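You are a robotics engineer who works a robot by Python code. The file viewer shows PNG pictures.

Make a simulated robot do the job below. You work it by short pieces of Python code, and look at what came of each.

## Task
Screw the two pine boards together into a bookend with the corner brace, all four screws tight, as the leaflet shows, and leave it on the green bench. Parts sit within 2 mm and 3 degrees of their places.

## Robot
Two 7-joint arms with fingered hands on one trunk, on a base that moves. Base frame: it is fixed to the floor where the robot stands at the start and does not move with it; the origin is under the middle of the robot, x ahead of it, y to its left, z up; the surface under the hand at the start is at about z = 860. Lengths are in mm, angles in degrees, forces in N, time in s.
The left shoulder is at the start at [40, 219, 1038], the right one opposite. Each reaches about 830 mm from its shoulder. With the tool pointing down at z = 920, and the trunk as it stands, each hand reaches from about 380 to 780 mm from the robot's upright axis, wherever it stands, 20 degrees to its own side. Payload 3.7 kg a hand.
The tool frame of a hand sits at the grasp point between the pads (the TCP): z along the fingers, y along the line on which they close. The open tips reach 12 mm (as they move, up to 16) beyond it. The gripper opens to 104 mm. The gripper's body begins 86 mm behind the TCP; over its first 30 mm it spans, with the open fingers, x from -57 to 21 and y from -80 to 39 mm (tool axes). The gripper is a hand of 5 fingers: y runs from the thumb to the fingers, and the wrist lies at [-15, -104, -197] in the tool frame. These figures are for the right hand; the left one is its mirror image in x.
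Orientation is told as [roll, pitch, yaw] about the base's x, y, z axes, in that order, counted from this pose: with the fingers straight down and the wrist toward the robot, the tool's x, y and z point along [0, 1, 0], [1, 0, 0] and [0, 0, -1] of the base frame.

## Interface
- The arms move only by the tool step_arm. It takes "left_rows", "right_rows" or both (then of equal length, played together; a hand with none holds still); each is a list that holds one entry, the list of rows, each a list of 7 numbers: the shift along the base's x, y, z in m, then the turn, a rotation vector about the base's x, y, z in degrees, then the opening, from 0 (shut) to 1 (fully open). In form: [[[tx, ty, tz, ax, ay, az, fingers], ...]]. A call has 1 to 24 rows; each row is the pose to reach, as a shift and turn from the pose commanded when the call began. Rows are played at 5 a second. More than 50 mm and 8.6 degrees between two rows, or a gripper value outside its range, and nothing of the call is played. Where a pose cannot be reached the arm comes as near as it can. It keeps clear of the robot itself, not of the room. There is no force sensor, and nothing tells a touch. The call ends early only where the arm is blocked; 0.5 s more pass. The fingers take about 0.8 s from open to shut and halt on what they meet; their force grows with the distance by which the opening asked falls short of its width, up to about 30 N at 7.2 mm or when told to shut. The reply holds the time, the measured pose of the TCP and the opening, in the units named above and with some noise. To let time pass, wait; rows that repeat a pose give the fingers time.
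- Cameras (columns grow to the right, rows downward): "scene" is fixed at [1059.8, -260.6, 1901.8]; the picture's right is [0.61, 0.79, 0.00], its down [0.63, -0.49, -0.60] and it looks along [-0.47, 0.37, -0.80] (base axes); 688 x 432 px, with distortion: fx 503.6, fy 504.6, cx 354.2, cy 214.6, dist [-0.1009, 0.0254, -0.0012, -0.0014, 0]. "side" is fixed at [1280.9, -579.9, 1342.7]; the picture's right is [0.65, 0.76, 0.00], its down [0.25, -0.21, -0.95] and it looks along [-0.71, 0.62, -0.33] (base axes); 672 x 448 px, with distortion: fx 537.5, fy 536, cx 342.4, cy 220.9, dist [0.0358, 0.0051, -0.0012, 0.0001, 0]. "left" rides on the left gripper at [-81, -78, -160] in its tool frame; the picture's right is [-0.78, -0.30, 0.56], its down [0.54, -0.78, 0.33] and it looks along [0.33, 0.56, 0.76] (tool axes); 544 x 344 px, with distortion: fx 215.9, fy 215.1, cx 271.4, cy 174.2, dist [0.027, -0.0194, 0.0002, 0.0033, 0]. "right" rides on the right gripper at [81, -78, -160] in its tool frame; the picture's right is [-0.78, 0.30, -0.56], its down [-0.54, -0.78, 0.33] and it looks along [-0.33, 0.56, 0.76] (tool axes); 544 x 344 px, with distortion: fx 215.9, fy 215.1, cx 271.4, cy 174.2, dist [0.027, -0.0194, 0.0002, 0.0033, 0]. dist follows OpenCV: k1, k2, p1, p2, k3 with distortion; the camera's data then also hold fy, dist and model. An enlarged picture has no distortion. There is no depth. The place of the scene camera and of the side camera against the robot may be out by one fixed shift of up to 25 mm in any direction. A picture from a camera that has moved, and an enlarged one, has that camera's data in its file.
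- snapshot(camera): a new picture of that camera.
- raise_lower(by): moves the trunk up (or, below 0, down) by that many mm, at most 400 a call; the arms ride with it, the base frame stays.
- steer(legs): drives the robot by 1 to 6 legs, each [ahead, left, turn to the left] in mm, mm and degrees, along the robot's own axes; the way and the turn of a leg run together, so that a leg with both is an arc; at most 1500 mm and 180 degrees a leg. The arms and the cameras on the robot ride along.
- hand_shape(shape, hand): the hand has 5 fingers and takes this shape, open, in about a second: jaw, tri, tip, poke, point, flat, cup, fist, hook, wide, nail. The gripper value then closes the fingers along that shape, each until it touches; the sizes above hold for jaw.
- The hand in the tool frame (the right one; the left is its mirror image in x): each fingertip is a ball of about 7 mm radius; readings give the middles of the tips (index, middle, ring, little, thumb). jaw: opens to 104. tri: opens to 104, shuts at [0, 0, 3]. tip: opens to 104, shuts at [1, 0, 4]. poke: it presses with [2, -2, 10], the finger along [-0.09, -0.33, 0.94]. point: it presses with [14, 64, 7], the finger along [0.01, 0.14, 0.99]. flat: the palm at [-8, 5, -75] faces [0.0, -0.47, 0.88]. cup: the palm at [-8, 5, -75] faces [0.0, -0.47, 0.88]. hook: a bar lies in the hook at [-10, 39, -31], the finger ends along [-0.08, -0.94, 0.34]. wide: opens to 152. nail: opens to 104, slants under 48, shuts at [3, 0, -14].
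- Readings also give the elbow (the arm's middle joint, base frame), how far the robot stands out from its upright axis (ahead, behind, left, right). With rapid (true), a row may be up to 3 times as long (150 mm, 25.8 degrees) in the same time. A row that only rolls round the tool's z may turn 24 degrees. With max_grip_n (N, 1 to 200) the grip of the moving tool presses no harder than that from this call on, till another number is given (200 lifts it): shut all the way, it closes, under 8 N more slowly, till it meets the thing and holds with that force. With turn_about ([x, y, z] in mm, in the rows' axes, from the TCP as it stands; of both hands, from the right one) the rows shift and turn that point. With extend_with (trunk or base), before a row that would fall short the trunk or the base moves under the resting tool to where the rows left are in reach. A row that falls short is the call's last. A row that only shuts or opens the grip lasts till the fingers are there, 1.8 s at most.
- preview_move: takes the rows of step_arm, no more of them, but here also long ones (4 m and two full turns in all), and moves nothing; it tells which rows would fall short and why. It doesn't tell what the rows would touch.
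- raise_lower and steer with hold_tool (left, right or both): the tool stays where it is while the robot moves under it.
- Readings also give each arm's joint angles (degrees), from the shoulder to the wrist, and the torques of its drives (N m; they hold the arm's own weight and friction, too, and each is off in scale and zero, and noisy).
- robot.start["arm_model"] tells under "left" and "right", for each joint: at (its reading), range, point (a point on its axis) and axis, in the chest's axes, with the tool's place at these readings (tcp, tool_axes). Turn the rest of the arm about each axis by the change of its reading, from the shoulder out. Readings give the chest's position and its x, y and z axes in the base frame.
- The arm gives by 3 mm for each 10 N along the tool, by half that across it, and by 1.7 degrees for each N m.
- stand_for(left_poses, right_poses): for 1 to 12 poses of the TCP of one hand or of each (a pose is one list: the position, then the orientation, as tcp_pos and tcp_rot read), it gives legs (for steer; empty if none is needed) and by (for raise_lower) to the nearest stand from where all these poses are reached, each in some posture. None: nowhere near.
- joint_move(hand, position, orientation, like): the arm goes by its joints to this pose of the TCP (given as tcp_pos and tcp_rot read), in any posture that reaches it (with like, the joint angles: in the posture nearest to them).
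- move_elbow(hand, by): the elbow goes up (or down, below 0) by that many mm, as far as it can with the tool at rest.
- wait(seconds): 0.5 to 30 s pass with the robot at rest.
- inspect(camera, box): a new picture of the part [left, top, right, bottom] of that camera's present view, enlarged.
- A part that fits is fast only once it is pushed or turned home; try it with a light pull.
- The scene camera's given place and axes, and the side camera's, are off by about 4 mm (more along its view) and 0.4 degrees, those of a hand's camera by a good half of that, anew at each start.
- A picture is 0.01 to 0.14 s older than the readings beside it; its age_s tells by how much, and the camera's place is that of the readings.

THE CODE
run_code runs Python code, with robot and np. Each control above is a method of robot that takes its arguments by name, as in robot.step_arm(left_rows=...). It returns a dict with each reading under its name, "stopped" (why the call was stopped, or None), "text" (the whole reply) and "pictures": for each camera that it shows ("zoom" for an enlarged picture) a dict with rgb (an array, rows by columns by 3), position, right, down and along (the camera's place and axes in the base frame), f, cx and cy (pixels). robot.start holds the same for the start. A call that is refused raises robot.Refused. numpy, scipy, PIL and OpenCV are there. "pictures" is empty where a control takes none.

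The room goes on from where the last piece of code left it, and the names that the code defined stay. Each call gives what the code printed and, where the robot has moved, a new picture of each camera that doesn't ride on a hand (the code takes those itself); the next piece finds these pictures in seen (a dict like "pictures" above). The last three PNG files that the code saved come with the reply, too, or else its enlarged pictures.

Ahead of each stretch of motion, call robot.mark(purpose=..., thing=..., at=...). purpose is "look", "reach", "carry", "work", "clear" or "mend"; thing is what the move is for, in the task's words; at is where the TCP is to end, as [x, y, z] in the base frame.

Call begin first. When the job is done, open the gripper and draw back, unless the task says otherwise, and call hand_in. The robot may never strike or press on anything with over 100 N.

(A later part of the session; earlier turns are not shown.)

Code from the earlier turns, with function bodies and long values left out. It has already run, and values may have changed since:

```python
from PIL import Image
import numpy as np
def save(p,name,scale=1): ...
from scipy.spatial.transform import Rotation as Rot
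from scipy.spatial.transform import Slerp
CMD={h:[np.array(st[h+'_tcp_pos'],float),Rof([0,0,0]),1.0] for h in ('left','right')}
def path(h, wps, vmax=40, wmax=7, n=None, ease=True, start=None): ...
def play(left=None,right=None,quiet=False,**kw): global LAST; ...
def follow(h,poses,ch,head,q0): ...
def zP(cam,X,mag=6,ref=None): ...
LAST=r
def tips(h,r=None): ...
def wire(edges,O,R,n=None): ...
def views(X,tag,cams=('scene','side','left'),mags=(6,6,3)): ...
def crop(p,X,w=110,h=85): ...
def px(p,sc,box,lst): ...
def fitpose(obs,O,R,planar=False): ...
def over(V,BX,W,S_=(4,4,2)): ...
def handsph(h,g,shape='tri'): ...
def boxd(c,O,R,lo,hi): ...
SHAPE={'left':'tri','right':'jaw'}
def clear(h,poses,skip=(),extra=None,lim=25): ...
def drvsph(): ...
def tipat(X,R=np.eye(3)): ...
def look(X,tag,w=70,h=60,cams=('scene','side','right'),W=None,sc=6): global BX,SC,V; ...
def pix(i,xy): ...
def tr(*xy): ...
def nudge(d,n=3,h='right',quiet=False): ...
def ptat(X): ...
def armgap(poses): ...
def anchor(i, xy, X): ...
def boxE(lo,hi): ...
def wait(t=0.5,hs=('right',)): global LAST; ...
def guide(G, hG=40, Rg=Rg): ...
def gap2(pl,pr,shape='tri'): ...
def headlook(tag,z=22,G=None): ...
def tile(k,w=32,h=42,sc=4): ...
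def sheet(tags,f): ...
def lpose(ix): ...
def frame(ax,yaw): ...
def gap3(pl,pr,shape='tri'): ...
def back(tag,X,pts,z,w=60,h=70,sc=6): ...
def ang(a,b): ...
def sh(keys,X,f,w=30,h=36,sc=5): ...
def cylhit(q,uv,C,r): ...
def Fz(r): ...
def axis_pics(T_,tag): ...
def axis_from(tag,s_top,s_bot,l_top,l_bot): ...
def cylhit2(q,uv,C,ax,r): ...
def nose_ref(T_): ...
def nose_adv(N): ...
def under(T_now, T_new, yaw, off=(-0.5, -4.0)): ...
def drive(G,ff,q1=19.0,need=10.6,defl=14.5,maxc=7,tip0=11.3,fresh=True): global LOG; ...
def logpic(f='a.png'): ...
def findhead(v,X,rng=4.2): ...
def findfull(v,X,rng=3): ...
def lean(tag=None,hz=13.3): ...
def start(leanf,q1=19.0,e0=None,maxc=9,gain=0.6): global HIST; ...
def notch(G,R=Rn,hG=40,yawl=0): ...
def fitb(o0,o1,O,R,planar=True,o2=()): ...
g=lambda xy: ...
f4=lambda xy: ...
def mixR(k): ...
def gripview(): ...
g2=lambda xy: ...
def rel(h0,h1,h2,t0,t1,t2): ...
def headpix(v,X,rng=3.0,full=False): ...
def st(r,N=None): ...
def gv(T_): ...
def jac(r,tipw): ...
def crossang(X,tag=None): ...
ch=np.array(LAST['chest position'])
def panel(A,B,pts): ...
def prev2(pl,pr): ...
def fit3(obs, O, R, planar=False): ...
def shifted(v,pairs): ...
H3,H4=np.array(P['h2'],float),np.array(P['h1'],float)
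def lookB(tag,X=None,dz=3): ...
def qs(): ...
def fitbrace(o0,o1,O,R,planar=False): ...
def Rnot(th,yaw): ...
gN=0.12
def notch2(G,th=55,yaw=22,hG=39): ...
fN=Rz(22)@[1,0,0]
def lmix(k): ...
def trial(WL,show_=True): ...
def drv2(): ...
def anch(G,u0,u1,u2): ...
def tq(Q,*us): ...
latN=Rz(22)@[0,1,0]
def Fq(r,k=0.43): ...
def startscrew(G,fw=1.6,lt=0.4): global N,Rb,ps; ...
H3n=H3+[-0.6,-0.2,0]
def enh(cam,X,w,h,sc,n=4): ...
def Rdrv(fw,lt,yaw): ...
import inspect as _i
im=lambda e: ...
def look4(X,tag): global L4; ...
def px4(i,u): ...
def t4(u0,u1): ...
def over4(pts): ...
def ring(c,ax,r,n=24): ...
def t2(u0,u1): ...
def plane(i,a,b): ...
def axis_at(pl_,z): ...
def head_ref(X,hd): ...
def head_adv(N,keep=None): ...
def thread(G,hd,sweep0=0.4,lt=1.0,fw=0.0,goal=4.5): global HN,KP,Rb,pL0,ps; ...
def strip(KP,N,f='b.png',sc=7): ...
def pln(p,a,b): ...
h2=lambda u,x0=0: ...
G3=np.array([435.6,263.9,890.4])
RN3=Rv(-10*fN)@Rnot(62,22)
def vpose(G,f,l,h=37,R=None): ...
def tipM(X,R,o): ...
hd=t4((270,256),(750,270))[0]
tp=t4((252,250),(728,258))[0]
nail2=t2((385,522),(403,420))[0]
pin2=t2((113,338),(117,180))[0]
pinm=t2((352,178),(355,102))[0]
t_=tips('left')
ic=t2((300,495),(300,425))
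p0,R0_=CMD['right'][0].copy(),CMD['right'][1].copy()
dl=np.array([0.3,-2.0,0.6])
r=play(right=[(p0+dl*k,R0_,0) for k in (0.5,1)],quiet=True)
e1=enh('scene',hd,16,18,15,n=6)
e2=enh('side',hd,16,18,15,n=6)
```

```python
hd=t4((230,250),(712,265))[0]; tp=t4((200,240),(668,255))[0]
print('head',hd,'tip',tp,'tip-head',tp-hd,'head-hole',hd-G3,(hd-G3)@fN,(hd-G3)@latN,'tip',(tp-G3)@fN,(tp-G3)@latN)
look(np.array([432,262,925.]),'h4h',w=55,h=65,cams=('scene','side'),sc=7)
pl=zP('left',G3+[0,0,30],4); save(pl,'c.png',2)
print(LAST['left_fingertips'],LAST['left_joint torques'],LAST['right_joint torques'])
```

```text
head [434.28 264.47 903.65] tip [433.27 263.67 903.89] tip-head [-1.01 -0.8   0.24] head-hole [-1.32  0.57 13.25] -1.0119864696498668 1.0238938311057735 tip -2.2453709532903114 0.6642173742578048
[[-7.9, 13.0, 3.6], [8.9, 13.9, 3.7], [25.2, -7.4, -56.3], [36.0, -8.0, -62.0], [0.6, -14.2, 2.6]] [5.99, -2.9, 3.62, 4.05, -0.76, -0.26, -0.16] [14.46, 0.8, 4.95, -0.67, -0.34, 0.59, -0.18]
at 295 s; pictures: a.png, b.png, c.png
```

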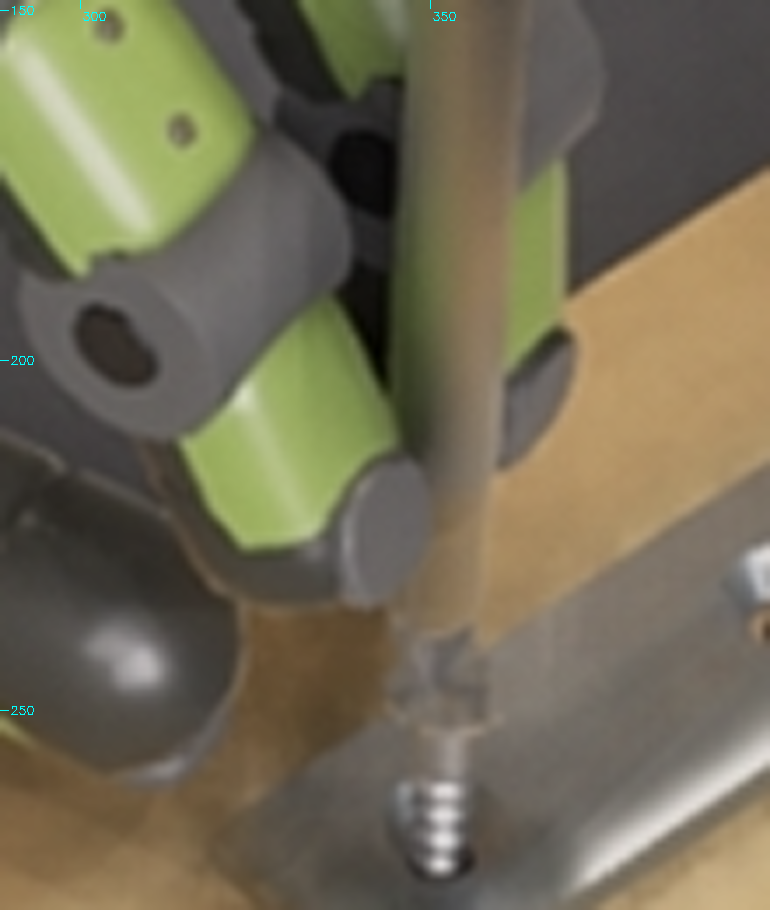

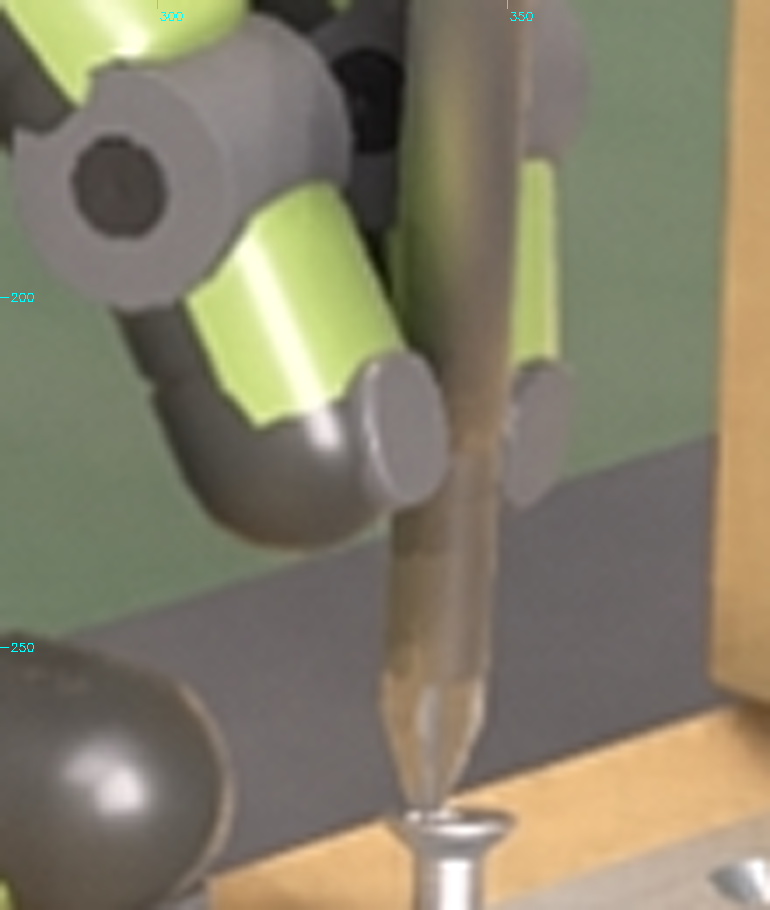

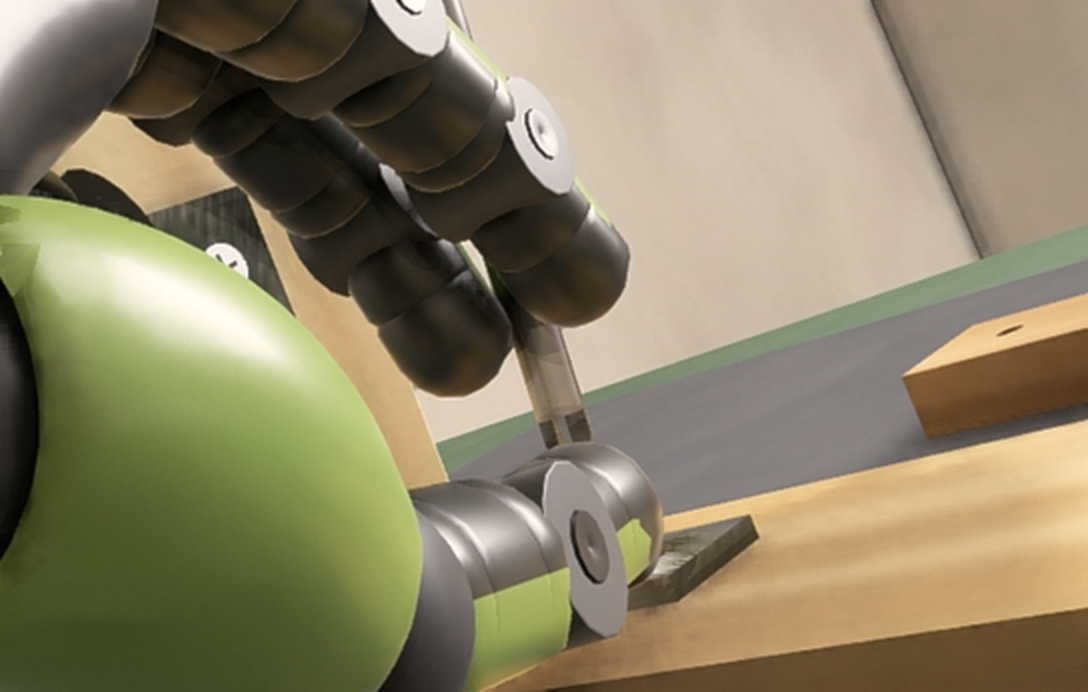

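```python
def Rpro(f,rho):
    f_=np.array([np.cos(np.radians(f)),np.sin(np.radians(f)),0]); k=np.array([0,0,1.]); s,c=np.sin(np.radians(rho)),np.cos(np.radians(rho))
    z=s*f_-c*k; x=c*f_+s*k
    return np.c_[x,np.cross(z,x),z]
def vgeo(R,mt=(8,7.5,4),tt=(0.5,-8.3,3),rm=9.2,rt=11.2):
    m=R@np.array(mt,float); t=R@np.array(tt,float); d=(t-m)[:2]; L=np.linalg.norm(d); e=d/L; n=np.array([e[1],-e[0]])
    a=(rm**2-rt**2+L**2)/(2*L); s=m[:2]+a*e+np.sqrt(rm**2-a*a)*n
    nm=(s-m[:2]); nt=(s-t[:2])
    return np.r_[s,0],np.degrees(np.arctan2(nm[1],nm[0])),np.degrees(np.arctan2(nt[1],nt[0]))
G4=G3+(H4-H3)
q0=np.array(LAST['left_joint angles'])
for f,rho in ((20,62),(30,62),(40,62),(30,68)):
    R=Rpro(f,rho); s,a1,a2=vgeo(R); print('f',f,'rho',rho,s,a1,a2)
    for G in (G3,G4):
        p=G+[0,0,24]-s
        clear('left',[(p,R,0.02)],lim=30)
    p=G3+[0,0,24]-s
    fw=np.array([np.cos(np.radians(f)),np.sin(np.radians(f)),0])
    Rm_=Slerp([0,1],Rot.from_matrix([RN3,R]))
    wps=[(CMD['left'][0]-14*fN+[0,0,5],Rm_(0.08).as_matrix(),gN),(p-28*fw+[0,0,20],Rm_(0.5).as_matrix(),0.07),(p-16*fw+[0,0,5],Rm_(0.93).as_matrix(),0.03),(p-4*fw,R,0.03)]
    rl=path('left',wps,vmax=25,wmax=8)
    try: print(len(rl),follow('left',rl,ch,28.7,q0))
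    except Exception as e: print('ERR',e)
```

```text
array([  38.29,   18.7 , -102.53,  109.36,  -64.39,  -86.83,   91.19]), np.float64(0.001737626529542779), array([ 84.5 , 472.37, 983.79]), array([187.88, 202.26, 933.74])), (array([  40.82,   20.17, -104.17,  112.13,  -61.97,  -84.58,   84.53]), np.float64(0.001810417581198696), array([ 88.28, 483.46, 993.63]), array([184.15, 210.69, 943.07])), (array([  43.55,   21.43, -105.7 ,  114.71,  -58.93,  -82.33,   77.92]), np.float64(0.0018851429285661433), array([  92.95,  493.77, 1004.42]), array([181.95, 218.84, 953.  ])), (array([  46.48,   22.47, -107.14,  117.01,  -55.31,  -80.13,   71.4 ]), np.float64(0.0019571374690597536), array([  98.53,  503.17, 1016.11]), array([181.24, 226.57, 963.14])), (array([  49.59,   23.25, -108.55,  118.97,  -51.17,  -78.03,   65.01]), np.float64(0.002019088562974389), array([ 104.98,  511.52, 1028.65]), array([181.95, 233.77, 973.11])), (array([  52.84,   23.74, -109.98,  120.5 ,  -46.59,  -76.02,   58.81]), np.float64(0.0020609716381395494), array([ 112.32,  518.58, 1041.91]), array([184.11, 240.26, 982.43])), (array([  56.24,   23.89, -111.44,  121.58,  -41.64,  -74.13,   52.8 ]), np.float64(0.0021005521841599814), array([ 120.64,  524.16, 1055.85]), array([187.76, 245.87, 991.  ])), (array([  59.76,   23.67, -112.95,  122.21,  -36.34,  -72.36,   46.97]), np.float64(0.0021467205470756564), array([ 130.  ,  528.14, 1070.56]), array([192.89, 250.53, 998.94])), (array([  63.41,   23.06, -114.51,  122.43,  -30.74,  -70.67,   41.31]), np.float64(0.0021967516371707014), array([ 140.36,  530.42, 1086.1 ]), array([ 199.47,  254.19, 1006.36])), (array([  67.18,   22.07, -116.12,  122.24,  -24.87,  -69.05,   35.81]), np.float64(0.0022509793817150317), array([ 151.63,  530.84, 1102.56]), array([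 207.46,  256.82, 1013.38])), (array([  70.61,   20.99, -117.46,  121.29,  -19.62,  -67.05,   31.41]), np.float64(0.0019866713557532343), array([ 161.73,  530.11, 1118.18]), array([ 218.01,  259.82, 1018.53])), (array([  72.37,   20.46, -118.06,  120.24,  -17.06,  -65.49,   29.49]), np.float64(0.0009918942656357973), array([ 166.53,  529.6 , 1126.45]), array([ 225.9 ,  262.48, 1020.27]))]
f 40 rho 62 [8.07 7.84 0.  ] 104.70882620927544 -1.9145062517071905
clearance left {'mat': (24.2, 0, [-8.0, 8.04, 4.0]), 'long': (7.6, 0, [-8.0, 8.04, 4.0]), 'brace': (4.7, 0, [-8.0, 8.04, 4.0])}
clearance left {'mat': (24.1, 0, [-8.0, 8.04, 4.0]), 'short': (16.5, 0, [-0.0, -9.04, 2.0]), 'long': (7.5, 0, [-8.0, 8.04, 4.0]), 'brace': (4.3, 0, [-8.0, 8.04, 4.0]), 'brace2': (13.8, 0, [-0.0, -9.04, 2.0])}
14 [(array([ 34.39,  15.25, -98.67, 103.33, -66.63, -90.46, 103.64]), np.float64(0.0007826205857478288), array([ 81.83, 449.47, 968.62]), array([203.39, 186.88, 919.44])), (array([  35.7 ,   16.51, -100.24,  106.51,  -65.44,  -89.63,   97.08]), np.float64(0.0016089235458002676), array([ 82.5 , 457.7 , 973.58]), array([194.42, 190.21, 928.03])), (array([  37.76,   17.4 , -101.56,  109.17,  -62.96,  -88.1 ,   89.78]), np.float64(0.0018430228503991998), array([ 87.12, 465.78, 980.82]), array([191.06, 194.63, 938.11])), (array([  39.97,   18.08, -102.75,  111.67,  -59.91,  -86.67,   82.5 ]), np.float64(0.0018981380227189011), array([ 92.71, 473.1 , 988.64]), array([188.89, 198.67, 948.77])), (array([  42.31,   18.58, -103.81,  113.97,  -56.33,  -85.39,   75.31]), np.float64(0.001942882928765092), array([ 99.15, 479.72, 997.09]), array([187.87, 202.45, 959.63])), (array([  44.79,   18.92, -104.79,  116.01,  -52.26,  -84.28,   68.29]), np.float64(0.001970173528887191), array([ 106.26,  485.75, 1006.22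]), array([187.93, 206.12, 970.3 ])), (array([  47.38,   19.14, -105.72,  117.74,  -47.81,  -83.32,   61.54]), np.float64(0.001973362152565332), array([ 113.82,  491.3 , 1016.07]), array([189.  , 209.82, 980.38])), (array([  50.05,   19.19, -106.65,  119.07,  -43.06,  -82.48,   55.09]), np.float64(0.0019499998293016469), array([ 121.81,  496.07, 1026.46]), array([191.21, 213.3 , 989.42])), (array([  52.77,   19.01, -107.56,  119.93,  -38.07,  -81.73,   48.93]), np.float64(0.001923923344196244), array([ 130.36,  499.71, 1037.24]), array([194.71, 216.13, 997.33])), (array([  55.52,   18.59, -108.48,  120.36,  -32.88,  -81.05,   43.01]), np.float64(0.0019046366259442681), array([ 139.43,  502.21, 1048.43]), array([ 199.5 ,  218.32, 1004.26])), (array([  58.31,   17.95, -109.4 ,  120.37,  -27.54,  -80.4 ,   37.31]), np.float64(0.0018926568721335658), array([ 148.92,  503.56, 1060.04]), array([ 205.54,  219.87, 1010.34])), (array([  61.12,   17.09, -110.32,  119.99,  -22.07,  -79.76,   31.76]), np.float64(0.001889350461694382), array([ 158.74,  503.76, 1072.08]), array([ 212.8 ,  220.82, 1015.74])), (array([  63.71,   16.41, -111.05,  119.01,  -17.23,  -78.57,   27.26]), np.float64(0.0016340042081020379), array([ 166.92,  504.15, 1083.69]), array([ 222.29,  223.18, 1019.32])), (array([  65.08,   16.24, -111.36,  118.07,  -14.85,  -77.38,   25.25]), np.float64(0.0008121792032745063), array([ 170.43,  505.01, 1090.12]), array([ 229.34,  226.08, 1020.27]))]
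f 30 rho 68 [9.31 6.05 0.  ] 91.53480800084765 -13.518663101245359
clearance left {'mat': (24.2, 0, [-8.0, 8.04, 4.0]), 'table': (20.0, 0, [-81.0, -78.0, -160.0]), 'long': (7.6, 0, [-8.0, 8.04, 4.0]), 'brace': (4.5, 0, [-8.0, 8.04, 4.0])}
clearance left {'mat': (24.1, 0, [-8.0, 8.04, 4.0]), 'table': (16.8, 0, [-81.0, -78.0, -160.0]), 'short': (14.0, 0, [-0.0, -9.04, 2.0]), 'long': (7.5, 0, [-8.0, 8.04, 4.0]), 'brace': (4.3, 0, [-8.0, 8.04, 4.0]), 'brace2': (11.3, 0, [-0.0, -9.04, 2.0])}
14 [(array([ 34.43,  15.25, -98.83, 103.08, -67.01, -90.42, 103.83]), np.float64(0.0006877765986431907), array([ 81.97, 449.53, 968.72]), array([203.42, 187.18, 918.02])), (array([  35.82,   16.74, -100.81,  105.96,  -66.72,  -89.44,   97.68]), np.float64(0.0014286256019022299), array([ 82.06, 458.9 , 974.08]), array([193.58, 192.11, 923.7 ])), (array([  37.98,   18.17, -102.65,  108.53,  -65.39,  -87.58,   90.89]), np.float64(0.0016409072904263378), array([ 85.09, 469.45, 982.15]), array([188.39, 199.59, 930.6 ])), (array([  40.32,   19.46, -104.36,  111.  ,  -63.5 ,  -85.61,   84.1 ]), np.float64(0.0017037821228297718), array([ 88.89, 479.51, 991.06]), array([184.55, 207.06, 938.39])), (array([  42.83,   20.58, -105.96,  113.32,  -61.06,  -83.61,   77.36]), np.float64(0.0017646903899769402), array([  93.43,  488.95, 1000.78]), array([182.03, 214.4 , 946.72])), (array([  45.5 ,   21.52, -107.49,  115.42,  -58.09,  -81.61,   70.71]), np.float64(0.0018205276992992977), array([  98.7 ,  497.64, 1011.26]), array([180.81, 221.46, 955.25])), (array([  48.31,   22.25, -108.99,  117.23,  -54.66,  -79.68,   64.18]), np.float64(0.0018661802131945233), array([ 104.67,  505.44, 1022.42]), array([180.82, 228.14, 963.6 ])), (array([  51.24,   22.73, -110.48,  118.67,  -50.81,  -77.83,   57.82]), np.float64(0.0018935934795372162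), array([ 111.37,  512.14, 1034.12]), array([182.1 , 234.28, 971.33])), (array([  54.26,   22.92, -112.  ,  119.72,  -46.61,  -76.07,   51.64]), np.float64(0.0019212940940902142), array([ 118.91,  517.57, 1046.35]), array([184.71, 239.72, 978.36])), (array([  57.39,   22.8 , -113.54,  120.39,  -42.06,  -74.43,   45.61]), np.float64(0.001958628469582593), array([ 127.36,  521.65, 1059.16]), array([188.66, 244.4 , 984.84])), (array([  60.63,   22.35, -115.11,  120.7 ,  -37.19,  -72.91,   39.73]), np.float64(0.002001920757128214), array([ 136.73,  524.29, 1072.66]), array([193.94, 248.26, 990.9 ])), (array([  63.98,   21.56, -116.71,  120.68,  -32.02,  -71.49,   33.99]), np.float64(0.0020489816119120745), array([ 147.01,  525.4 , 1086.94]), array([200.52, 251.28, 996.67])), (array([  67.09,   20.7 , -118.  ,  119.94,  -27.32,  -69.75,   29.45]), np.float64(0.0017814962098181225), array([ 156.4 ,  525.56, 1100.69]), array([ 209.82,  254.75, 1000.89])), (array([  68.71,   20.28, -118.55,  119.02,  -25.  ,  -68.34,   27.54]), np.float64(0.0008655519440003859), array([ 160.97,  525.59, 1108.14]), array([ 217.11,  257.66, 1002.22]))]
at 295 s; pictures: none, as the robot has not moved
```

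```python
fV=28; RV=Rpro(fV,62); sV,a1,a2=vgeo(RV); aV=np.radians((a1+a2)/2); axV=np.array([np.cos(aV),np.sin(aV),0]); print(sV,a1,a2)
gV=0.02
def vp(G,back=0,h=24): return np.array(G)+[-0.15,-0.2,h]-sV-back*axV
fw=np.array([np.cos(np.radians(fV)),np.sin(np.radians(fV)),0])
Rm_=Slerp([0,1],Rot.from_matrix([RN3,RV])); pV=vp(G3,3.5)
wps=[(CMD['left'][0]-11*fN+[0,0,3],Rm_(0.07).as_matrix(),gN),(pV-20*fw+[0,0,14],Rm_(0.5).as_matrix(),0.07),(pV-10*axV+[0,0,3],Rm_(0.93).as_matrix(),gV),(pV,RV,gV)]
rowsL=path('left',wps,vmax=25,wmax=8); print(len(rowsL))
clear('left',rowsL,lim=30)
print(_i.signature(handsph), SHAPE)
for i,(p,R,g) in enumerate(rowsL):
    try: S=handsph('left',g,SHAPE['left'])
    except Exception as e: print(e); break
    W_=p+S[:,:3]@R.T; rr=S[:,3]
    zz=W_[:,2]; cx=np.c_[434.3+0.05*(zz-904),264.2-0.016*(zz-904)]
    rad=np.where(zz<975,3.3,np.where(zz<990,15,27))
    d=np.linalg.norm(W_[:,:2]-cx,axis=1)-rr-rad; j=np.argmin(d)
    print(i,p,round(d[j],1),S[j,:3], 'cam z',(p+R@[-81,-78,-160]).round(0))
```

```text
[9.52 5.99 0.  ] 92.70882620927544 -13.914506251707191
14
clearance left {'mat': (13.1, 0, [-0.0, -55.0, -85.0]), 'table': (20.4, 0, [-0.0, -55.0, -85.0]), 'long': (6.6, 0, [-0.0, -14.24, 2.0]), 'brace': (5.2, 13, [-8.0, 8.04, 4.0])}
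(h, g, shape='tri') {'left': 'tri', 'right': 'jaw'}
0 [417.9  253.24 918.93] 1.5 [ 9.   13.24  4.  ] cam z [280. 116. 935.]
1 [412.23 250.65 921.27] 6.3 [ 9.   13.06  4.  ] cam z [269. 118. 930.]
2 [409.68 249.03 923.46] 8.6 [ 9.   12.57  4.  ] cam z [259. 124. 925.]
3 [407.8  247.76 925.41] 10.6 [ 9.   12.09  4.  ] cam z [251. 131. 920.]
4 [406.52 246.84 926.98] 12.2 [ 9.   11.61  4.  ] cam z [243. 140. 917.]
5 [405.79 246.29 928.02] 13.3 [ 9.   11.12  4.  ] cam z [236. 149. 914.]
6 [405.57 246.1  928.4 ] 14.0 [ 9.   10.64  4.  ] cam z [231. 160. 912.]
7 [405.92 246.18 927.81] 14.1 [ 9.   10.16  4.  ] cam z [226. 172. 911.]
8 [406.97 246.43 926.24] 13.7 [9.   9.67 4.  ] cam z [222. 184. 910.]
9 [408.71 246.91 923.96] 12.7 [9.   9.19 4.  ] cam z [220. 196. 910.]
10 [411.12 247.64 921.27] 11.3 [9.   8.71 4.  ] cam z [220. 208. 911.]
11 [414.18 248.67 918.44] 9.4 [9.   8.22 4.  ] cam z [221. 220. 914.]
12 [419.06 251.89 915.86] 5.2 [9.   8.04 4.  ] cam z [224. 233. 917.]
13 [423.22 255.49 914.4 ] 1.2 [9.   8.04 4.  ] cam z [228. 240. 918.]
at 295 s; pictures: none, as the robot has not moved
```

```python
p0,R0_=CMD['right'][0].copy(),CMD['right'][1].copy(); dl=np.array([3.7,1.3,0.0])
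rowsR=[(p0+dl*min(1,(i+1)/3),R0_,0) for i in range(len(rowsL))]
o=prev2(rowsL,rowsR)
robot.mark(purpose='mend',thing='third screw',at=[float(v) for v in pV])
r=play(left=rowsL,right=rowsR,quiet=True)
print(r['time_s'],r['stopped'],'F',Fq(r),r['right_tcp_pos'],r['right_tcp_rot'],CMD['right'][0],r['left_tcp_pos'],r['left_tcp_rot'],CMD['left'][0],r['left_joint angles'],r['left_fingertips'])
look4(H3n+[0,0,11],'h5a')
```

```text
every row is in reach
left fingertips at the last pose, as now bent (base frame): [[428.0, 244.0, 906.0], [435.0, 247.0, 921.0], [385.0, 244.0, 963.0], [385.0, 245.0, 976.0], [418.0, 269.0, 913.0]]
right fingertips at the last pose, as now bent (base frame): [[465.0, 285.0, 1037.0], [473.0, 268.0, 1039.0], [480.0, 253.0, 1043.0], [480.0, 238.0, 1058.0], [422.0, 260.0, 1047.0]]
297.9 None F 0.4 [447.5, 273.0, 1044.8] [-5.1, 8.3, 14.4] [ 448.07  272.   1043.04] [422.3, 257.0, 914.3] [62.2, 0.0, -62.2] [423.22 255.49 914.4 ] [73.1, 21.9, -118.5, 120.7, -18.1, -62.5, 29.2] [[-8.9, 8.0, 4.1], [9.1, 8.0, 4.2], [24.9, -7.0, -55.0], [35.6, -8.2, -60.9], [0.0, -8.6, 2.8]]
at 298 s; pictures: scene, side, a.png, b.png, c.png
```

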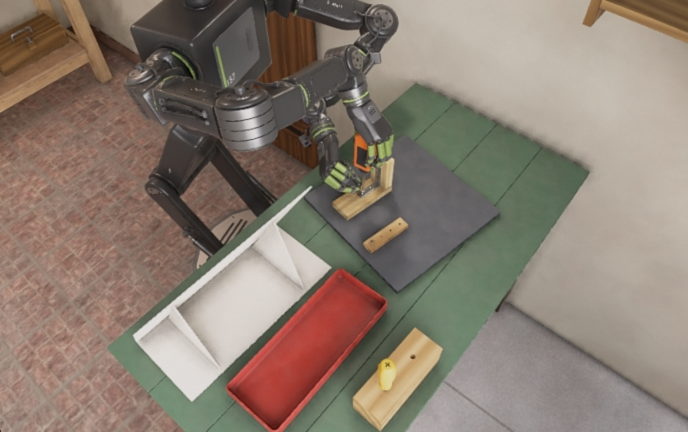

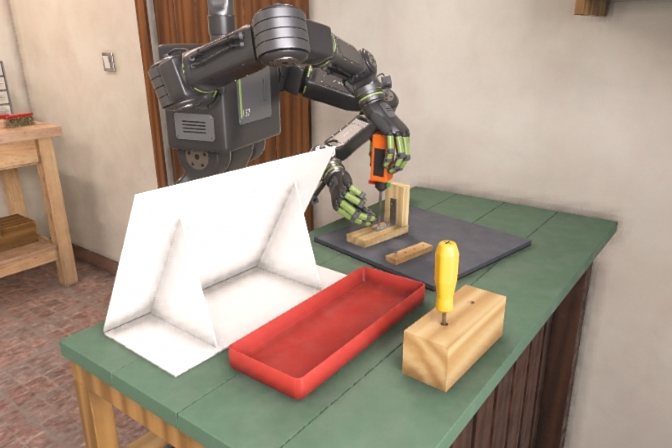

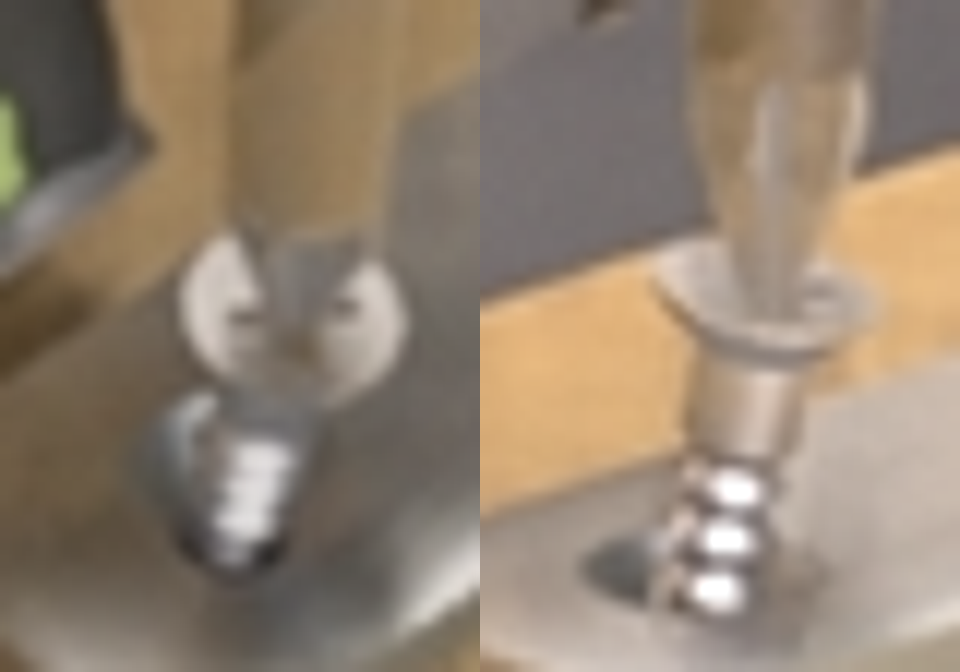

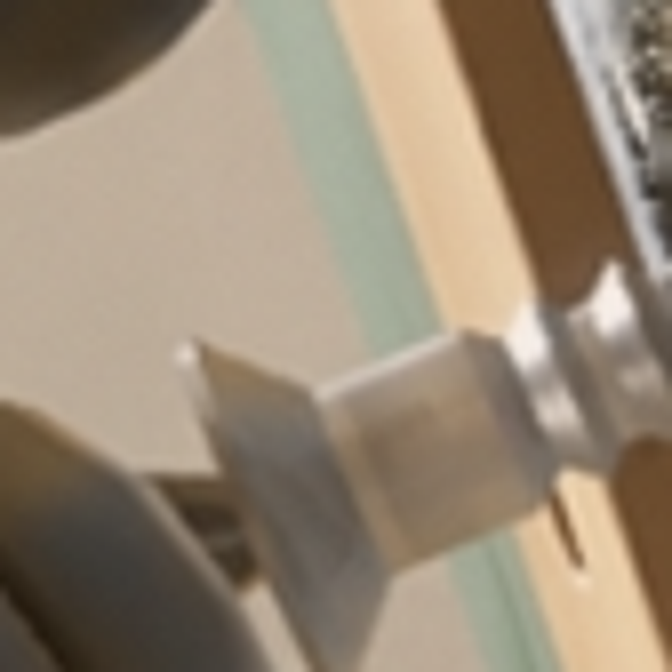

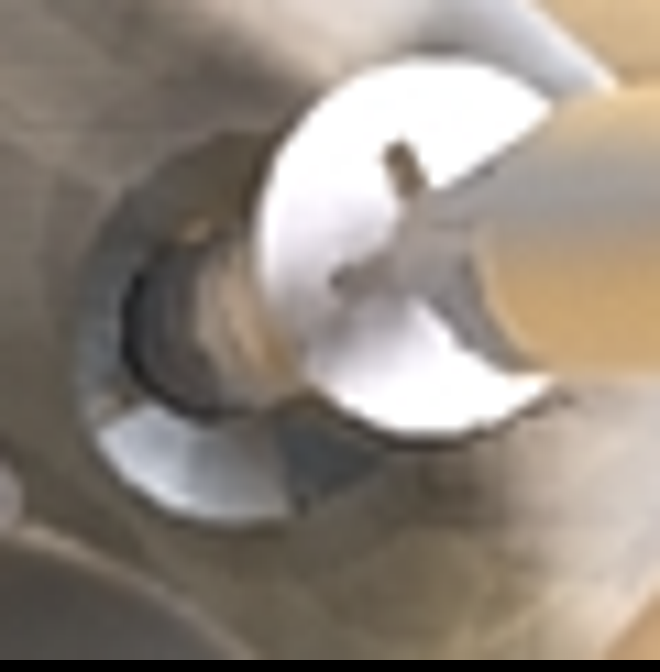

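```python
hd=t4((295,310),(765,298))[0]; an=t4((236,485),(703,570))[0]
print('head',hd,'an',an,'head-G3',hd-G3); print(tips('left'))
look(np.array([432,260,915.]),'h5b',w=65,h=60,cams=('scene','side','right'),sc=6)
```

```text
head [437.27 264.55 903.21] an [436.3  262.86 893.79] head-G3 [ 1.67  0.65 12.81]
[[425.57 249.68 904.52]
 [433.07 253.64 920.39]
 [386.27 245.92 961.98]
 [385.51 246.87 974.19]
 [420.48 265.76 912.99]]
at 298 s; pictures: a.png, b.png, c.png
```

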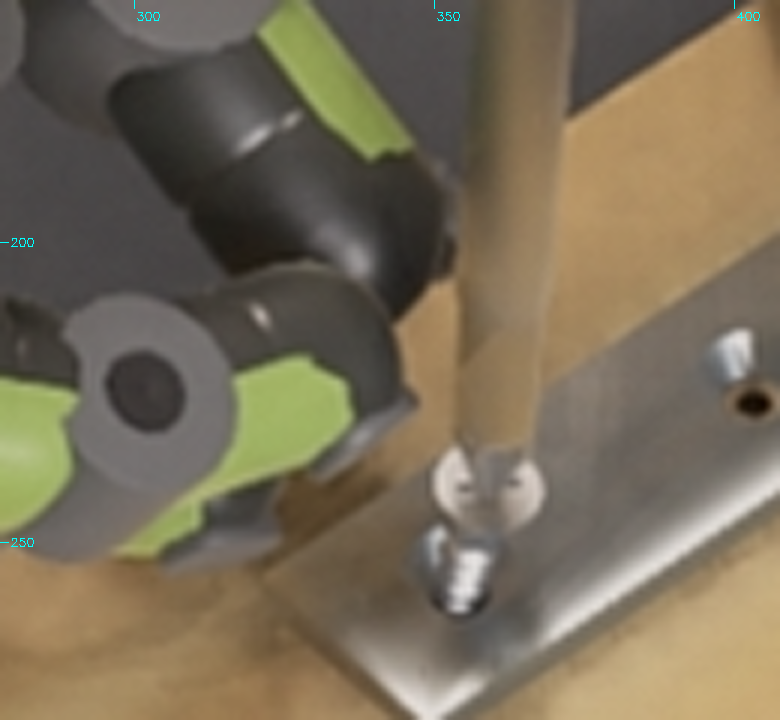

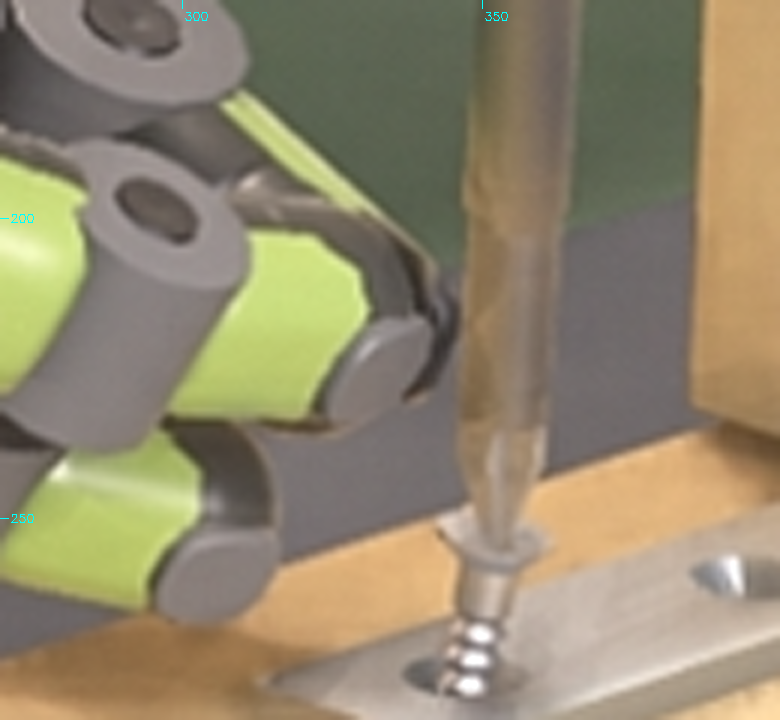

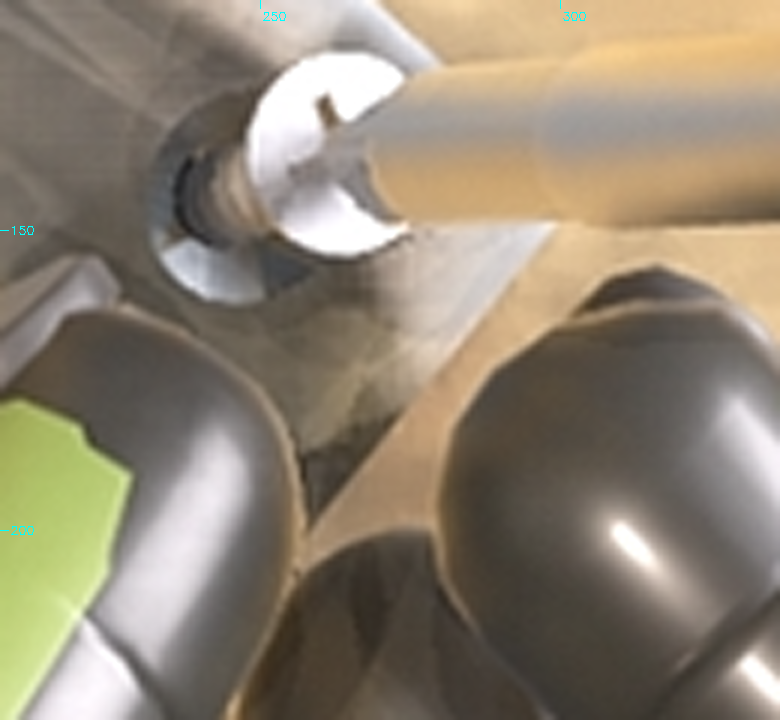

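```python
sV,a1,a2=vgeo(RV,(9,7,4.2),(0,-7.5,2.8),9.3,9.8); aV=np.radians((a1+a2)/2); axV=np.array([np.cos(aV),np.sin(aV),0]); print(sV,a1,a2)
offL=np.array(LAST['left_tcp_pos'])-CMD['left'][0]; offL[2]=0
G3=np.array([435.6,263.6,890.4])
q0_=CMD['left'][0].copy(); q1_=vp(G3,1.2)-offL; print(q0_,q1_)
p0,R0_=CMD['right'][0].copy(),CMD['right'][1].copy(); dl=np.array([-3.0,-1.0,0.4])
robot.mark(purpose='mend',thing='third screw',at=[float(v) for v in p0+dl])
ks=(0.3,0.55,0.8,1,1)
r=play(right=[(p0+dl*k,R0_,0) for k in ks],left=[(q0_+(q1_-q0_)*k,RV,0.0) for k in (0,0.3,0.6,0.85,1)],quiet=True)
print(r['time_s'],r['stopped'],'F',Fq(r),r['right_tcp_pos'],r['right_tcp_rot'],CMD['right'][0],r['left_tcp_pos'],r['left_tcp_rot'],CMD['left'][0],r['left_width'],r['left_fingertips'])
print(tips('left')[[1,4]])
def look5(X,tag):
    look4(X,tag)
    p=zP('right',X+[-3,-3,8],6); b=crop(p,X+[-3,-3,8],65,55)
    Image.fromarray(p['rgb']).crop(b).resize(((b[2]-b[0])*6,(b[3]-b[1])*6),Image.BICUBIC).save('c.png'); global RP; RP=(p,b)
look5(H3n+[0,0,11],'h5c')
```

```text
[8.4  6.65 0.  ] 101.7588021810211 -6.644531497379712
[423.22 255.49 914.4 ] [427.17 254.36 914.4 ]
299.4 None F 0.4 [444.9, 271.6, 1047.1] [-4.8, 7.7, 14.4] [ 445.07  271.   1043.44] [425.8, 253.5, 914.6] [62.2, -0.1, -62.3] [427.17 254.36 914.4 ] 0.0 [[-8.8, 4.0, 4.0], [10.0, 1.1, 2.2], [25.1, -7.3, -63.2], [36.1, -6.8, -68.9], [0.4, 2.3, 0.7]]
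[[432.16 255.61 922.42]
 [427.58 251.84 914.63]]
at 302 s; pictures: scene, side, a.png, b.png, c.png
```

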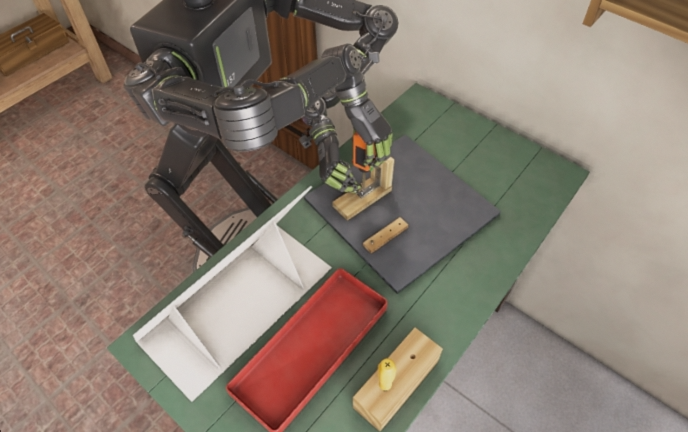

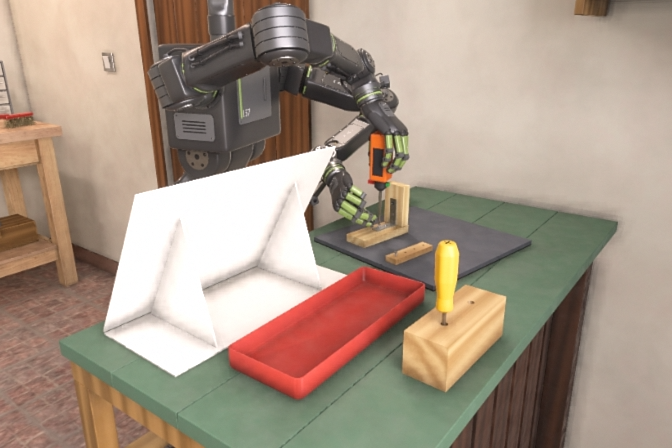

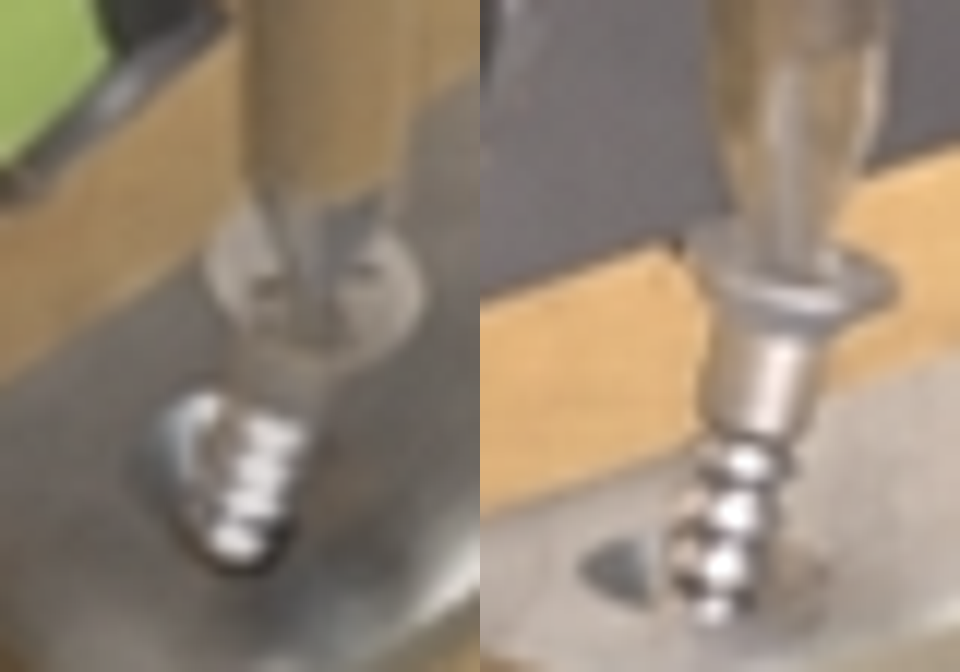

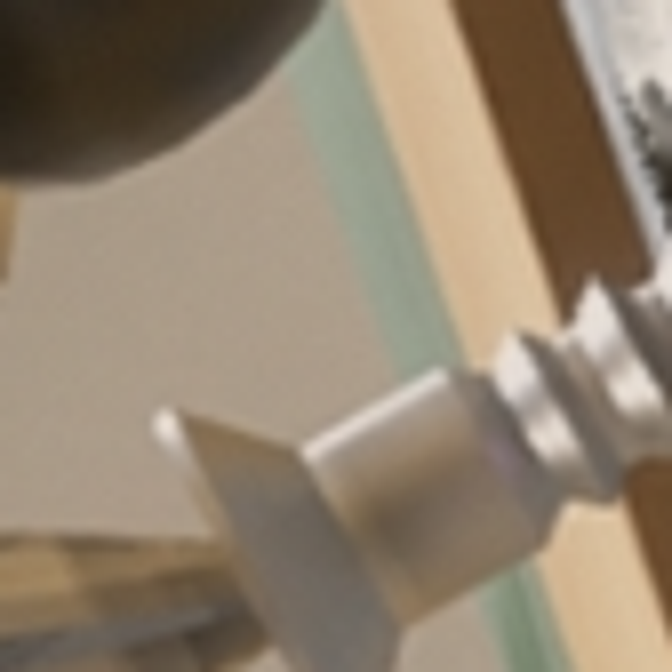

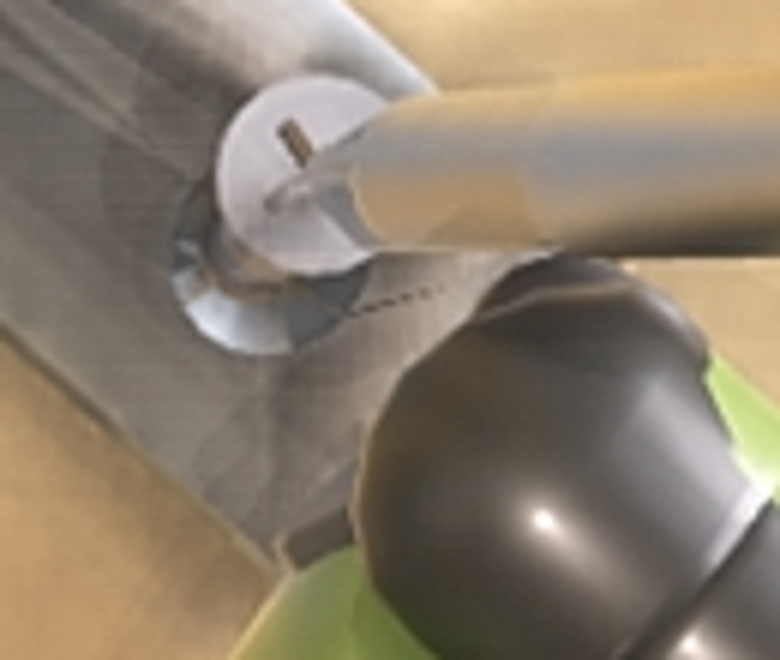

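```python
sV,a1,a2=vgeo(RV,(9.1,8,4.2),(0,-8.6,2.8),10.5,10.7); aV=np.radians((a1+a2)/2); axV=np.array([np.cos(aV),np.sin(aV),0]); print(sV,a1,a2)
q0_=CMD['left'][0].copy(); q1_=vp(G3,0.8)-np.array([-1.1,0,0]); print(q0_,q1_)
robot.mark(purpose='mend',thing='third screw',at=[float(v) for v in q1_])
qb=q1_-3.5*axV
r=play(left=[(q0_+(qb-q0_)*0.6,RV,0.04),(qb,RV,0.05),(qb,RV,gV),(qb+1.8*axV,RV,gV),(q1_,RV,gV)],quiet=True)
print(r['time_s'],r['stopped'],'F',Fq(r),r['right_tcp_pos'],r['right_tcp_rot'],CMD['right'][0],r['left_tcp_pos'],r['left_tcp_rot'],CMD['left'][0],r['left_width'],r['left_fingertips'])
print(tips('left')[[1,4]])
look5(H3n+[0,0,11],'h5d')
```

```text
[8.7  6.97 0.  ] 101.57386892185936 -9.600021150775248
[427.17 254.36 914.4 ] [427.3  255.86 914.4 ]
304.5 None F -1.1 [443.6, 271.8, 1046.5] [-5.2, 8.1, 14.4] [ 445.07  271.   1043.44] [427.0, 256.0, 915.3] [62.2, -0.1, -62.2] [427.3  255.86 914.4 ] 2.7 [[-8.8, 8.2, 3.9], [9.5, 8.1, 4.2], [25.7, -7.1, -56.4], [35.8, -7.6, -60.4], [0.2, -8.9, 3.2]]
[[437.98 252.64 921.76]
 [425.44 265.23 913.97]]
at 304 s; pictures: scene, side, a.png, b.png, c.png
```

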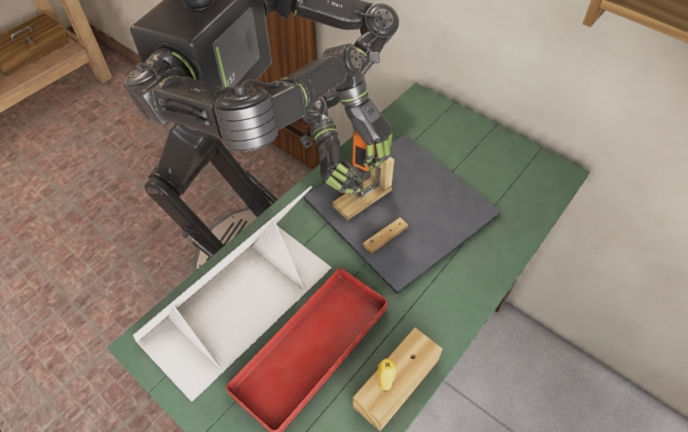

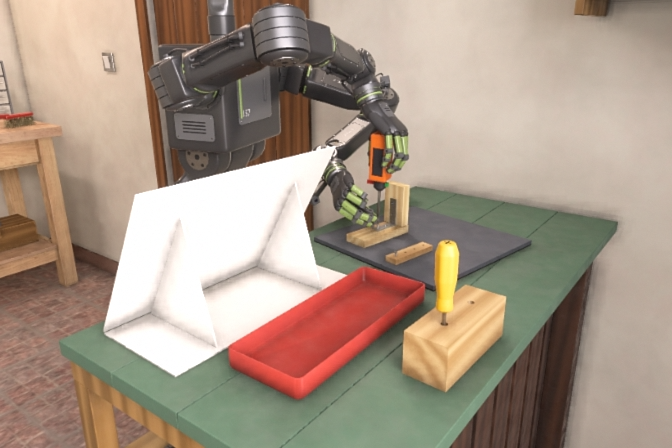

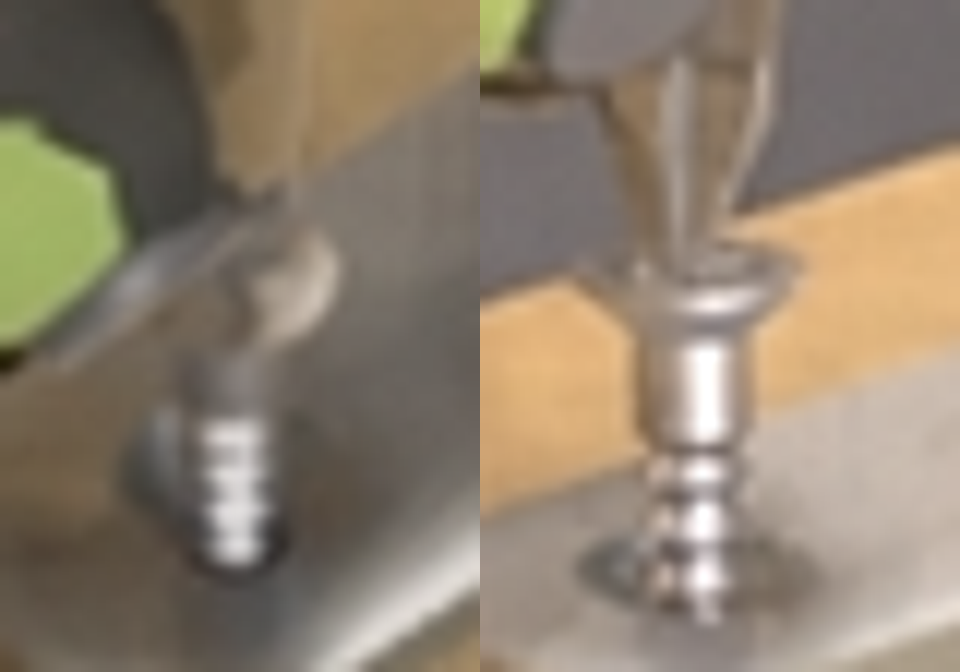

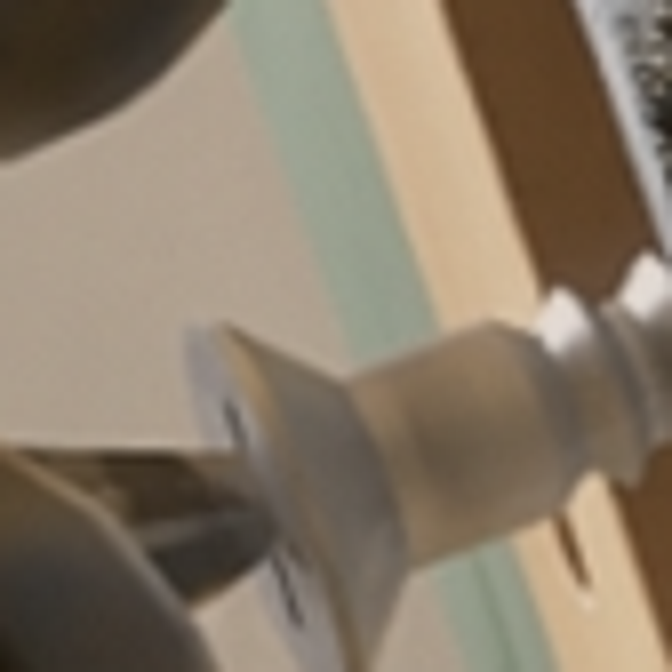

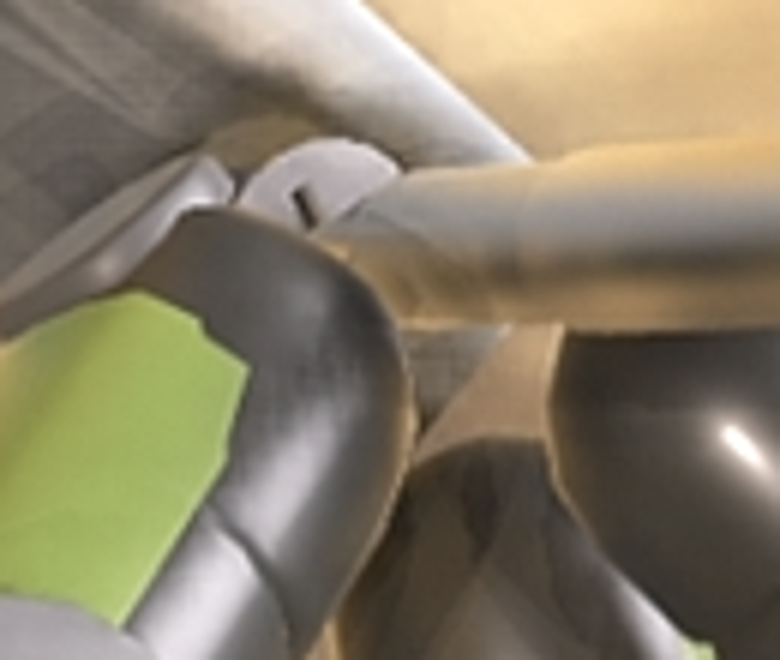

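```python
hd=t4((228,278),(690,272))[0]; print('head',hd,hd-G3)
p0,R0_=CMD['right'][0].copy(),CMD['right'][1].copy(); dl=np.array([-1.0,-0.7,-2.6])
robot.mark(purpose='work',thing='third screw',at=[float(v) for v in p0+dl])
r=play(right=[(p0+[-0.2,-0.2,-1.6],R0_,0),(p0+dl,R0_,0)],quiet=True)
print(r['time_s'],r['stopped'],'F',Fq(r),r['right_tcp_pos'],r['right_tcp_rot'],CMD['right'][0],r['left_tcp_pos'],r['left_fingertips'])
look5(H3n+[0,0,11],'h5e')
```

```text
head [435.04 263.26 903.83] [-0.56 -0.34 13.43]
305.4 None F 5.5 [442.9, 272.0, 1045.9] [-5.0, 8.0, 14.4] [ 444.07  270.3  1040.84] [426.7, 255.8, 915.3] [[-8.8, 8.2, 3.9], [9.5, 8.1, 4.2], [25.7, -7.1, -56.4], [37.2, -8.6, -61.6], [0.2, -8.9, 3.2]]
at 305 s; pictures: scene, side, a.png, b.png, c.png
```

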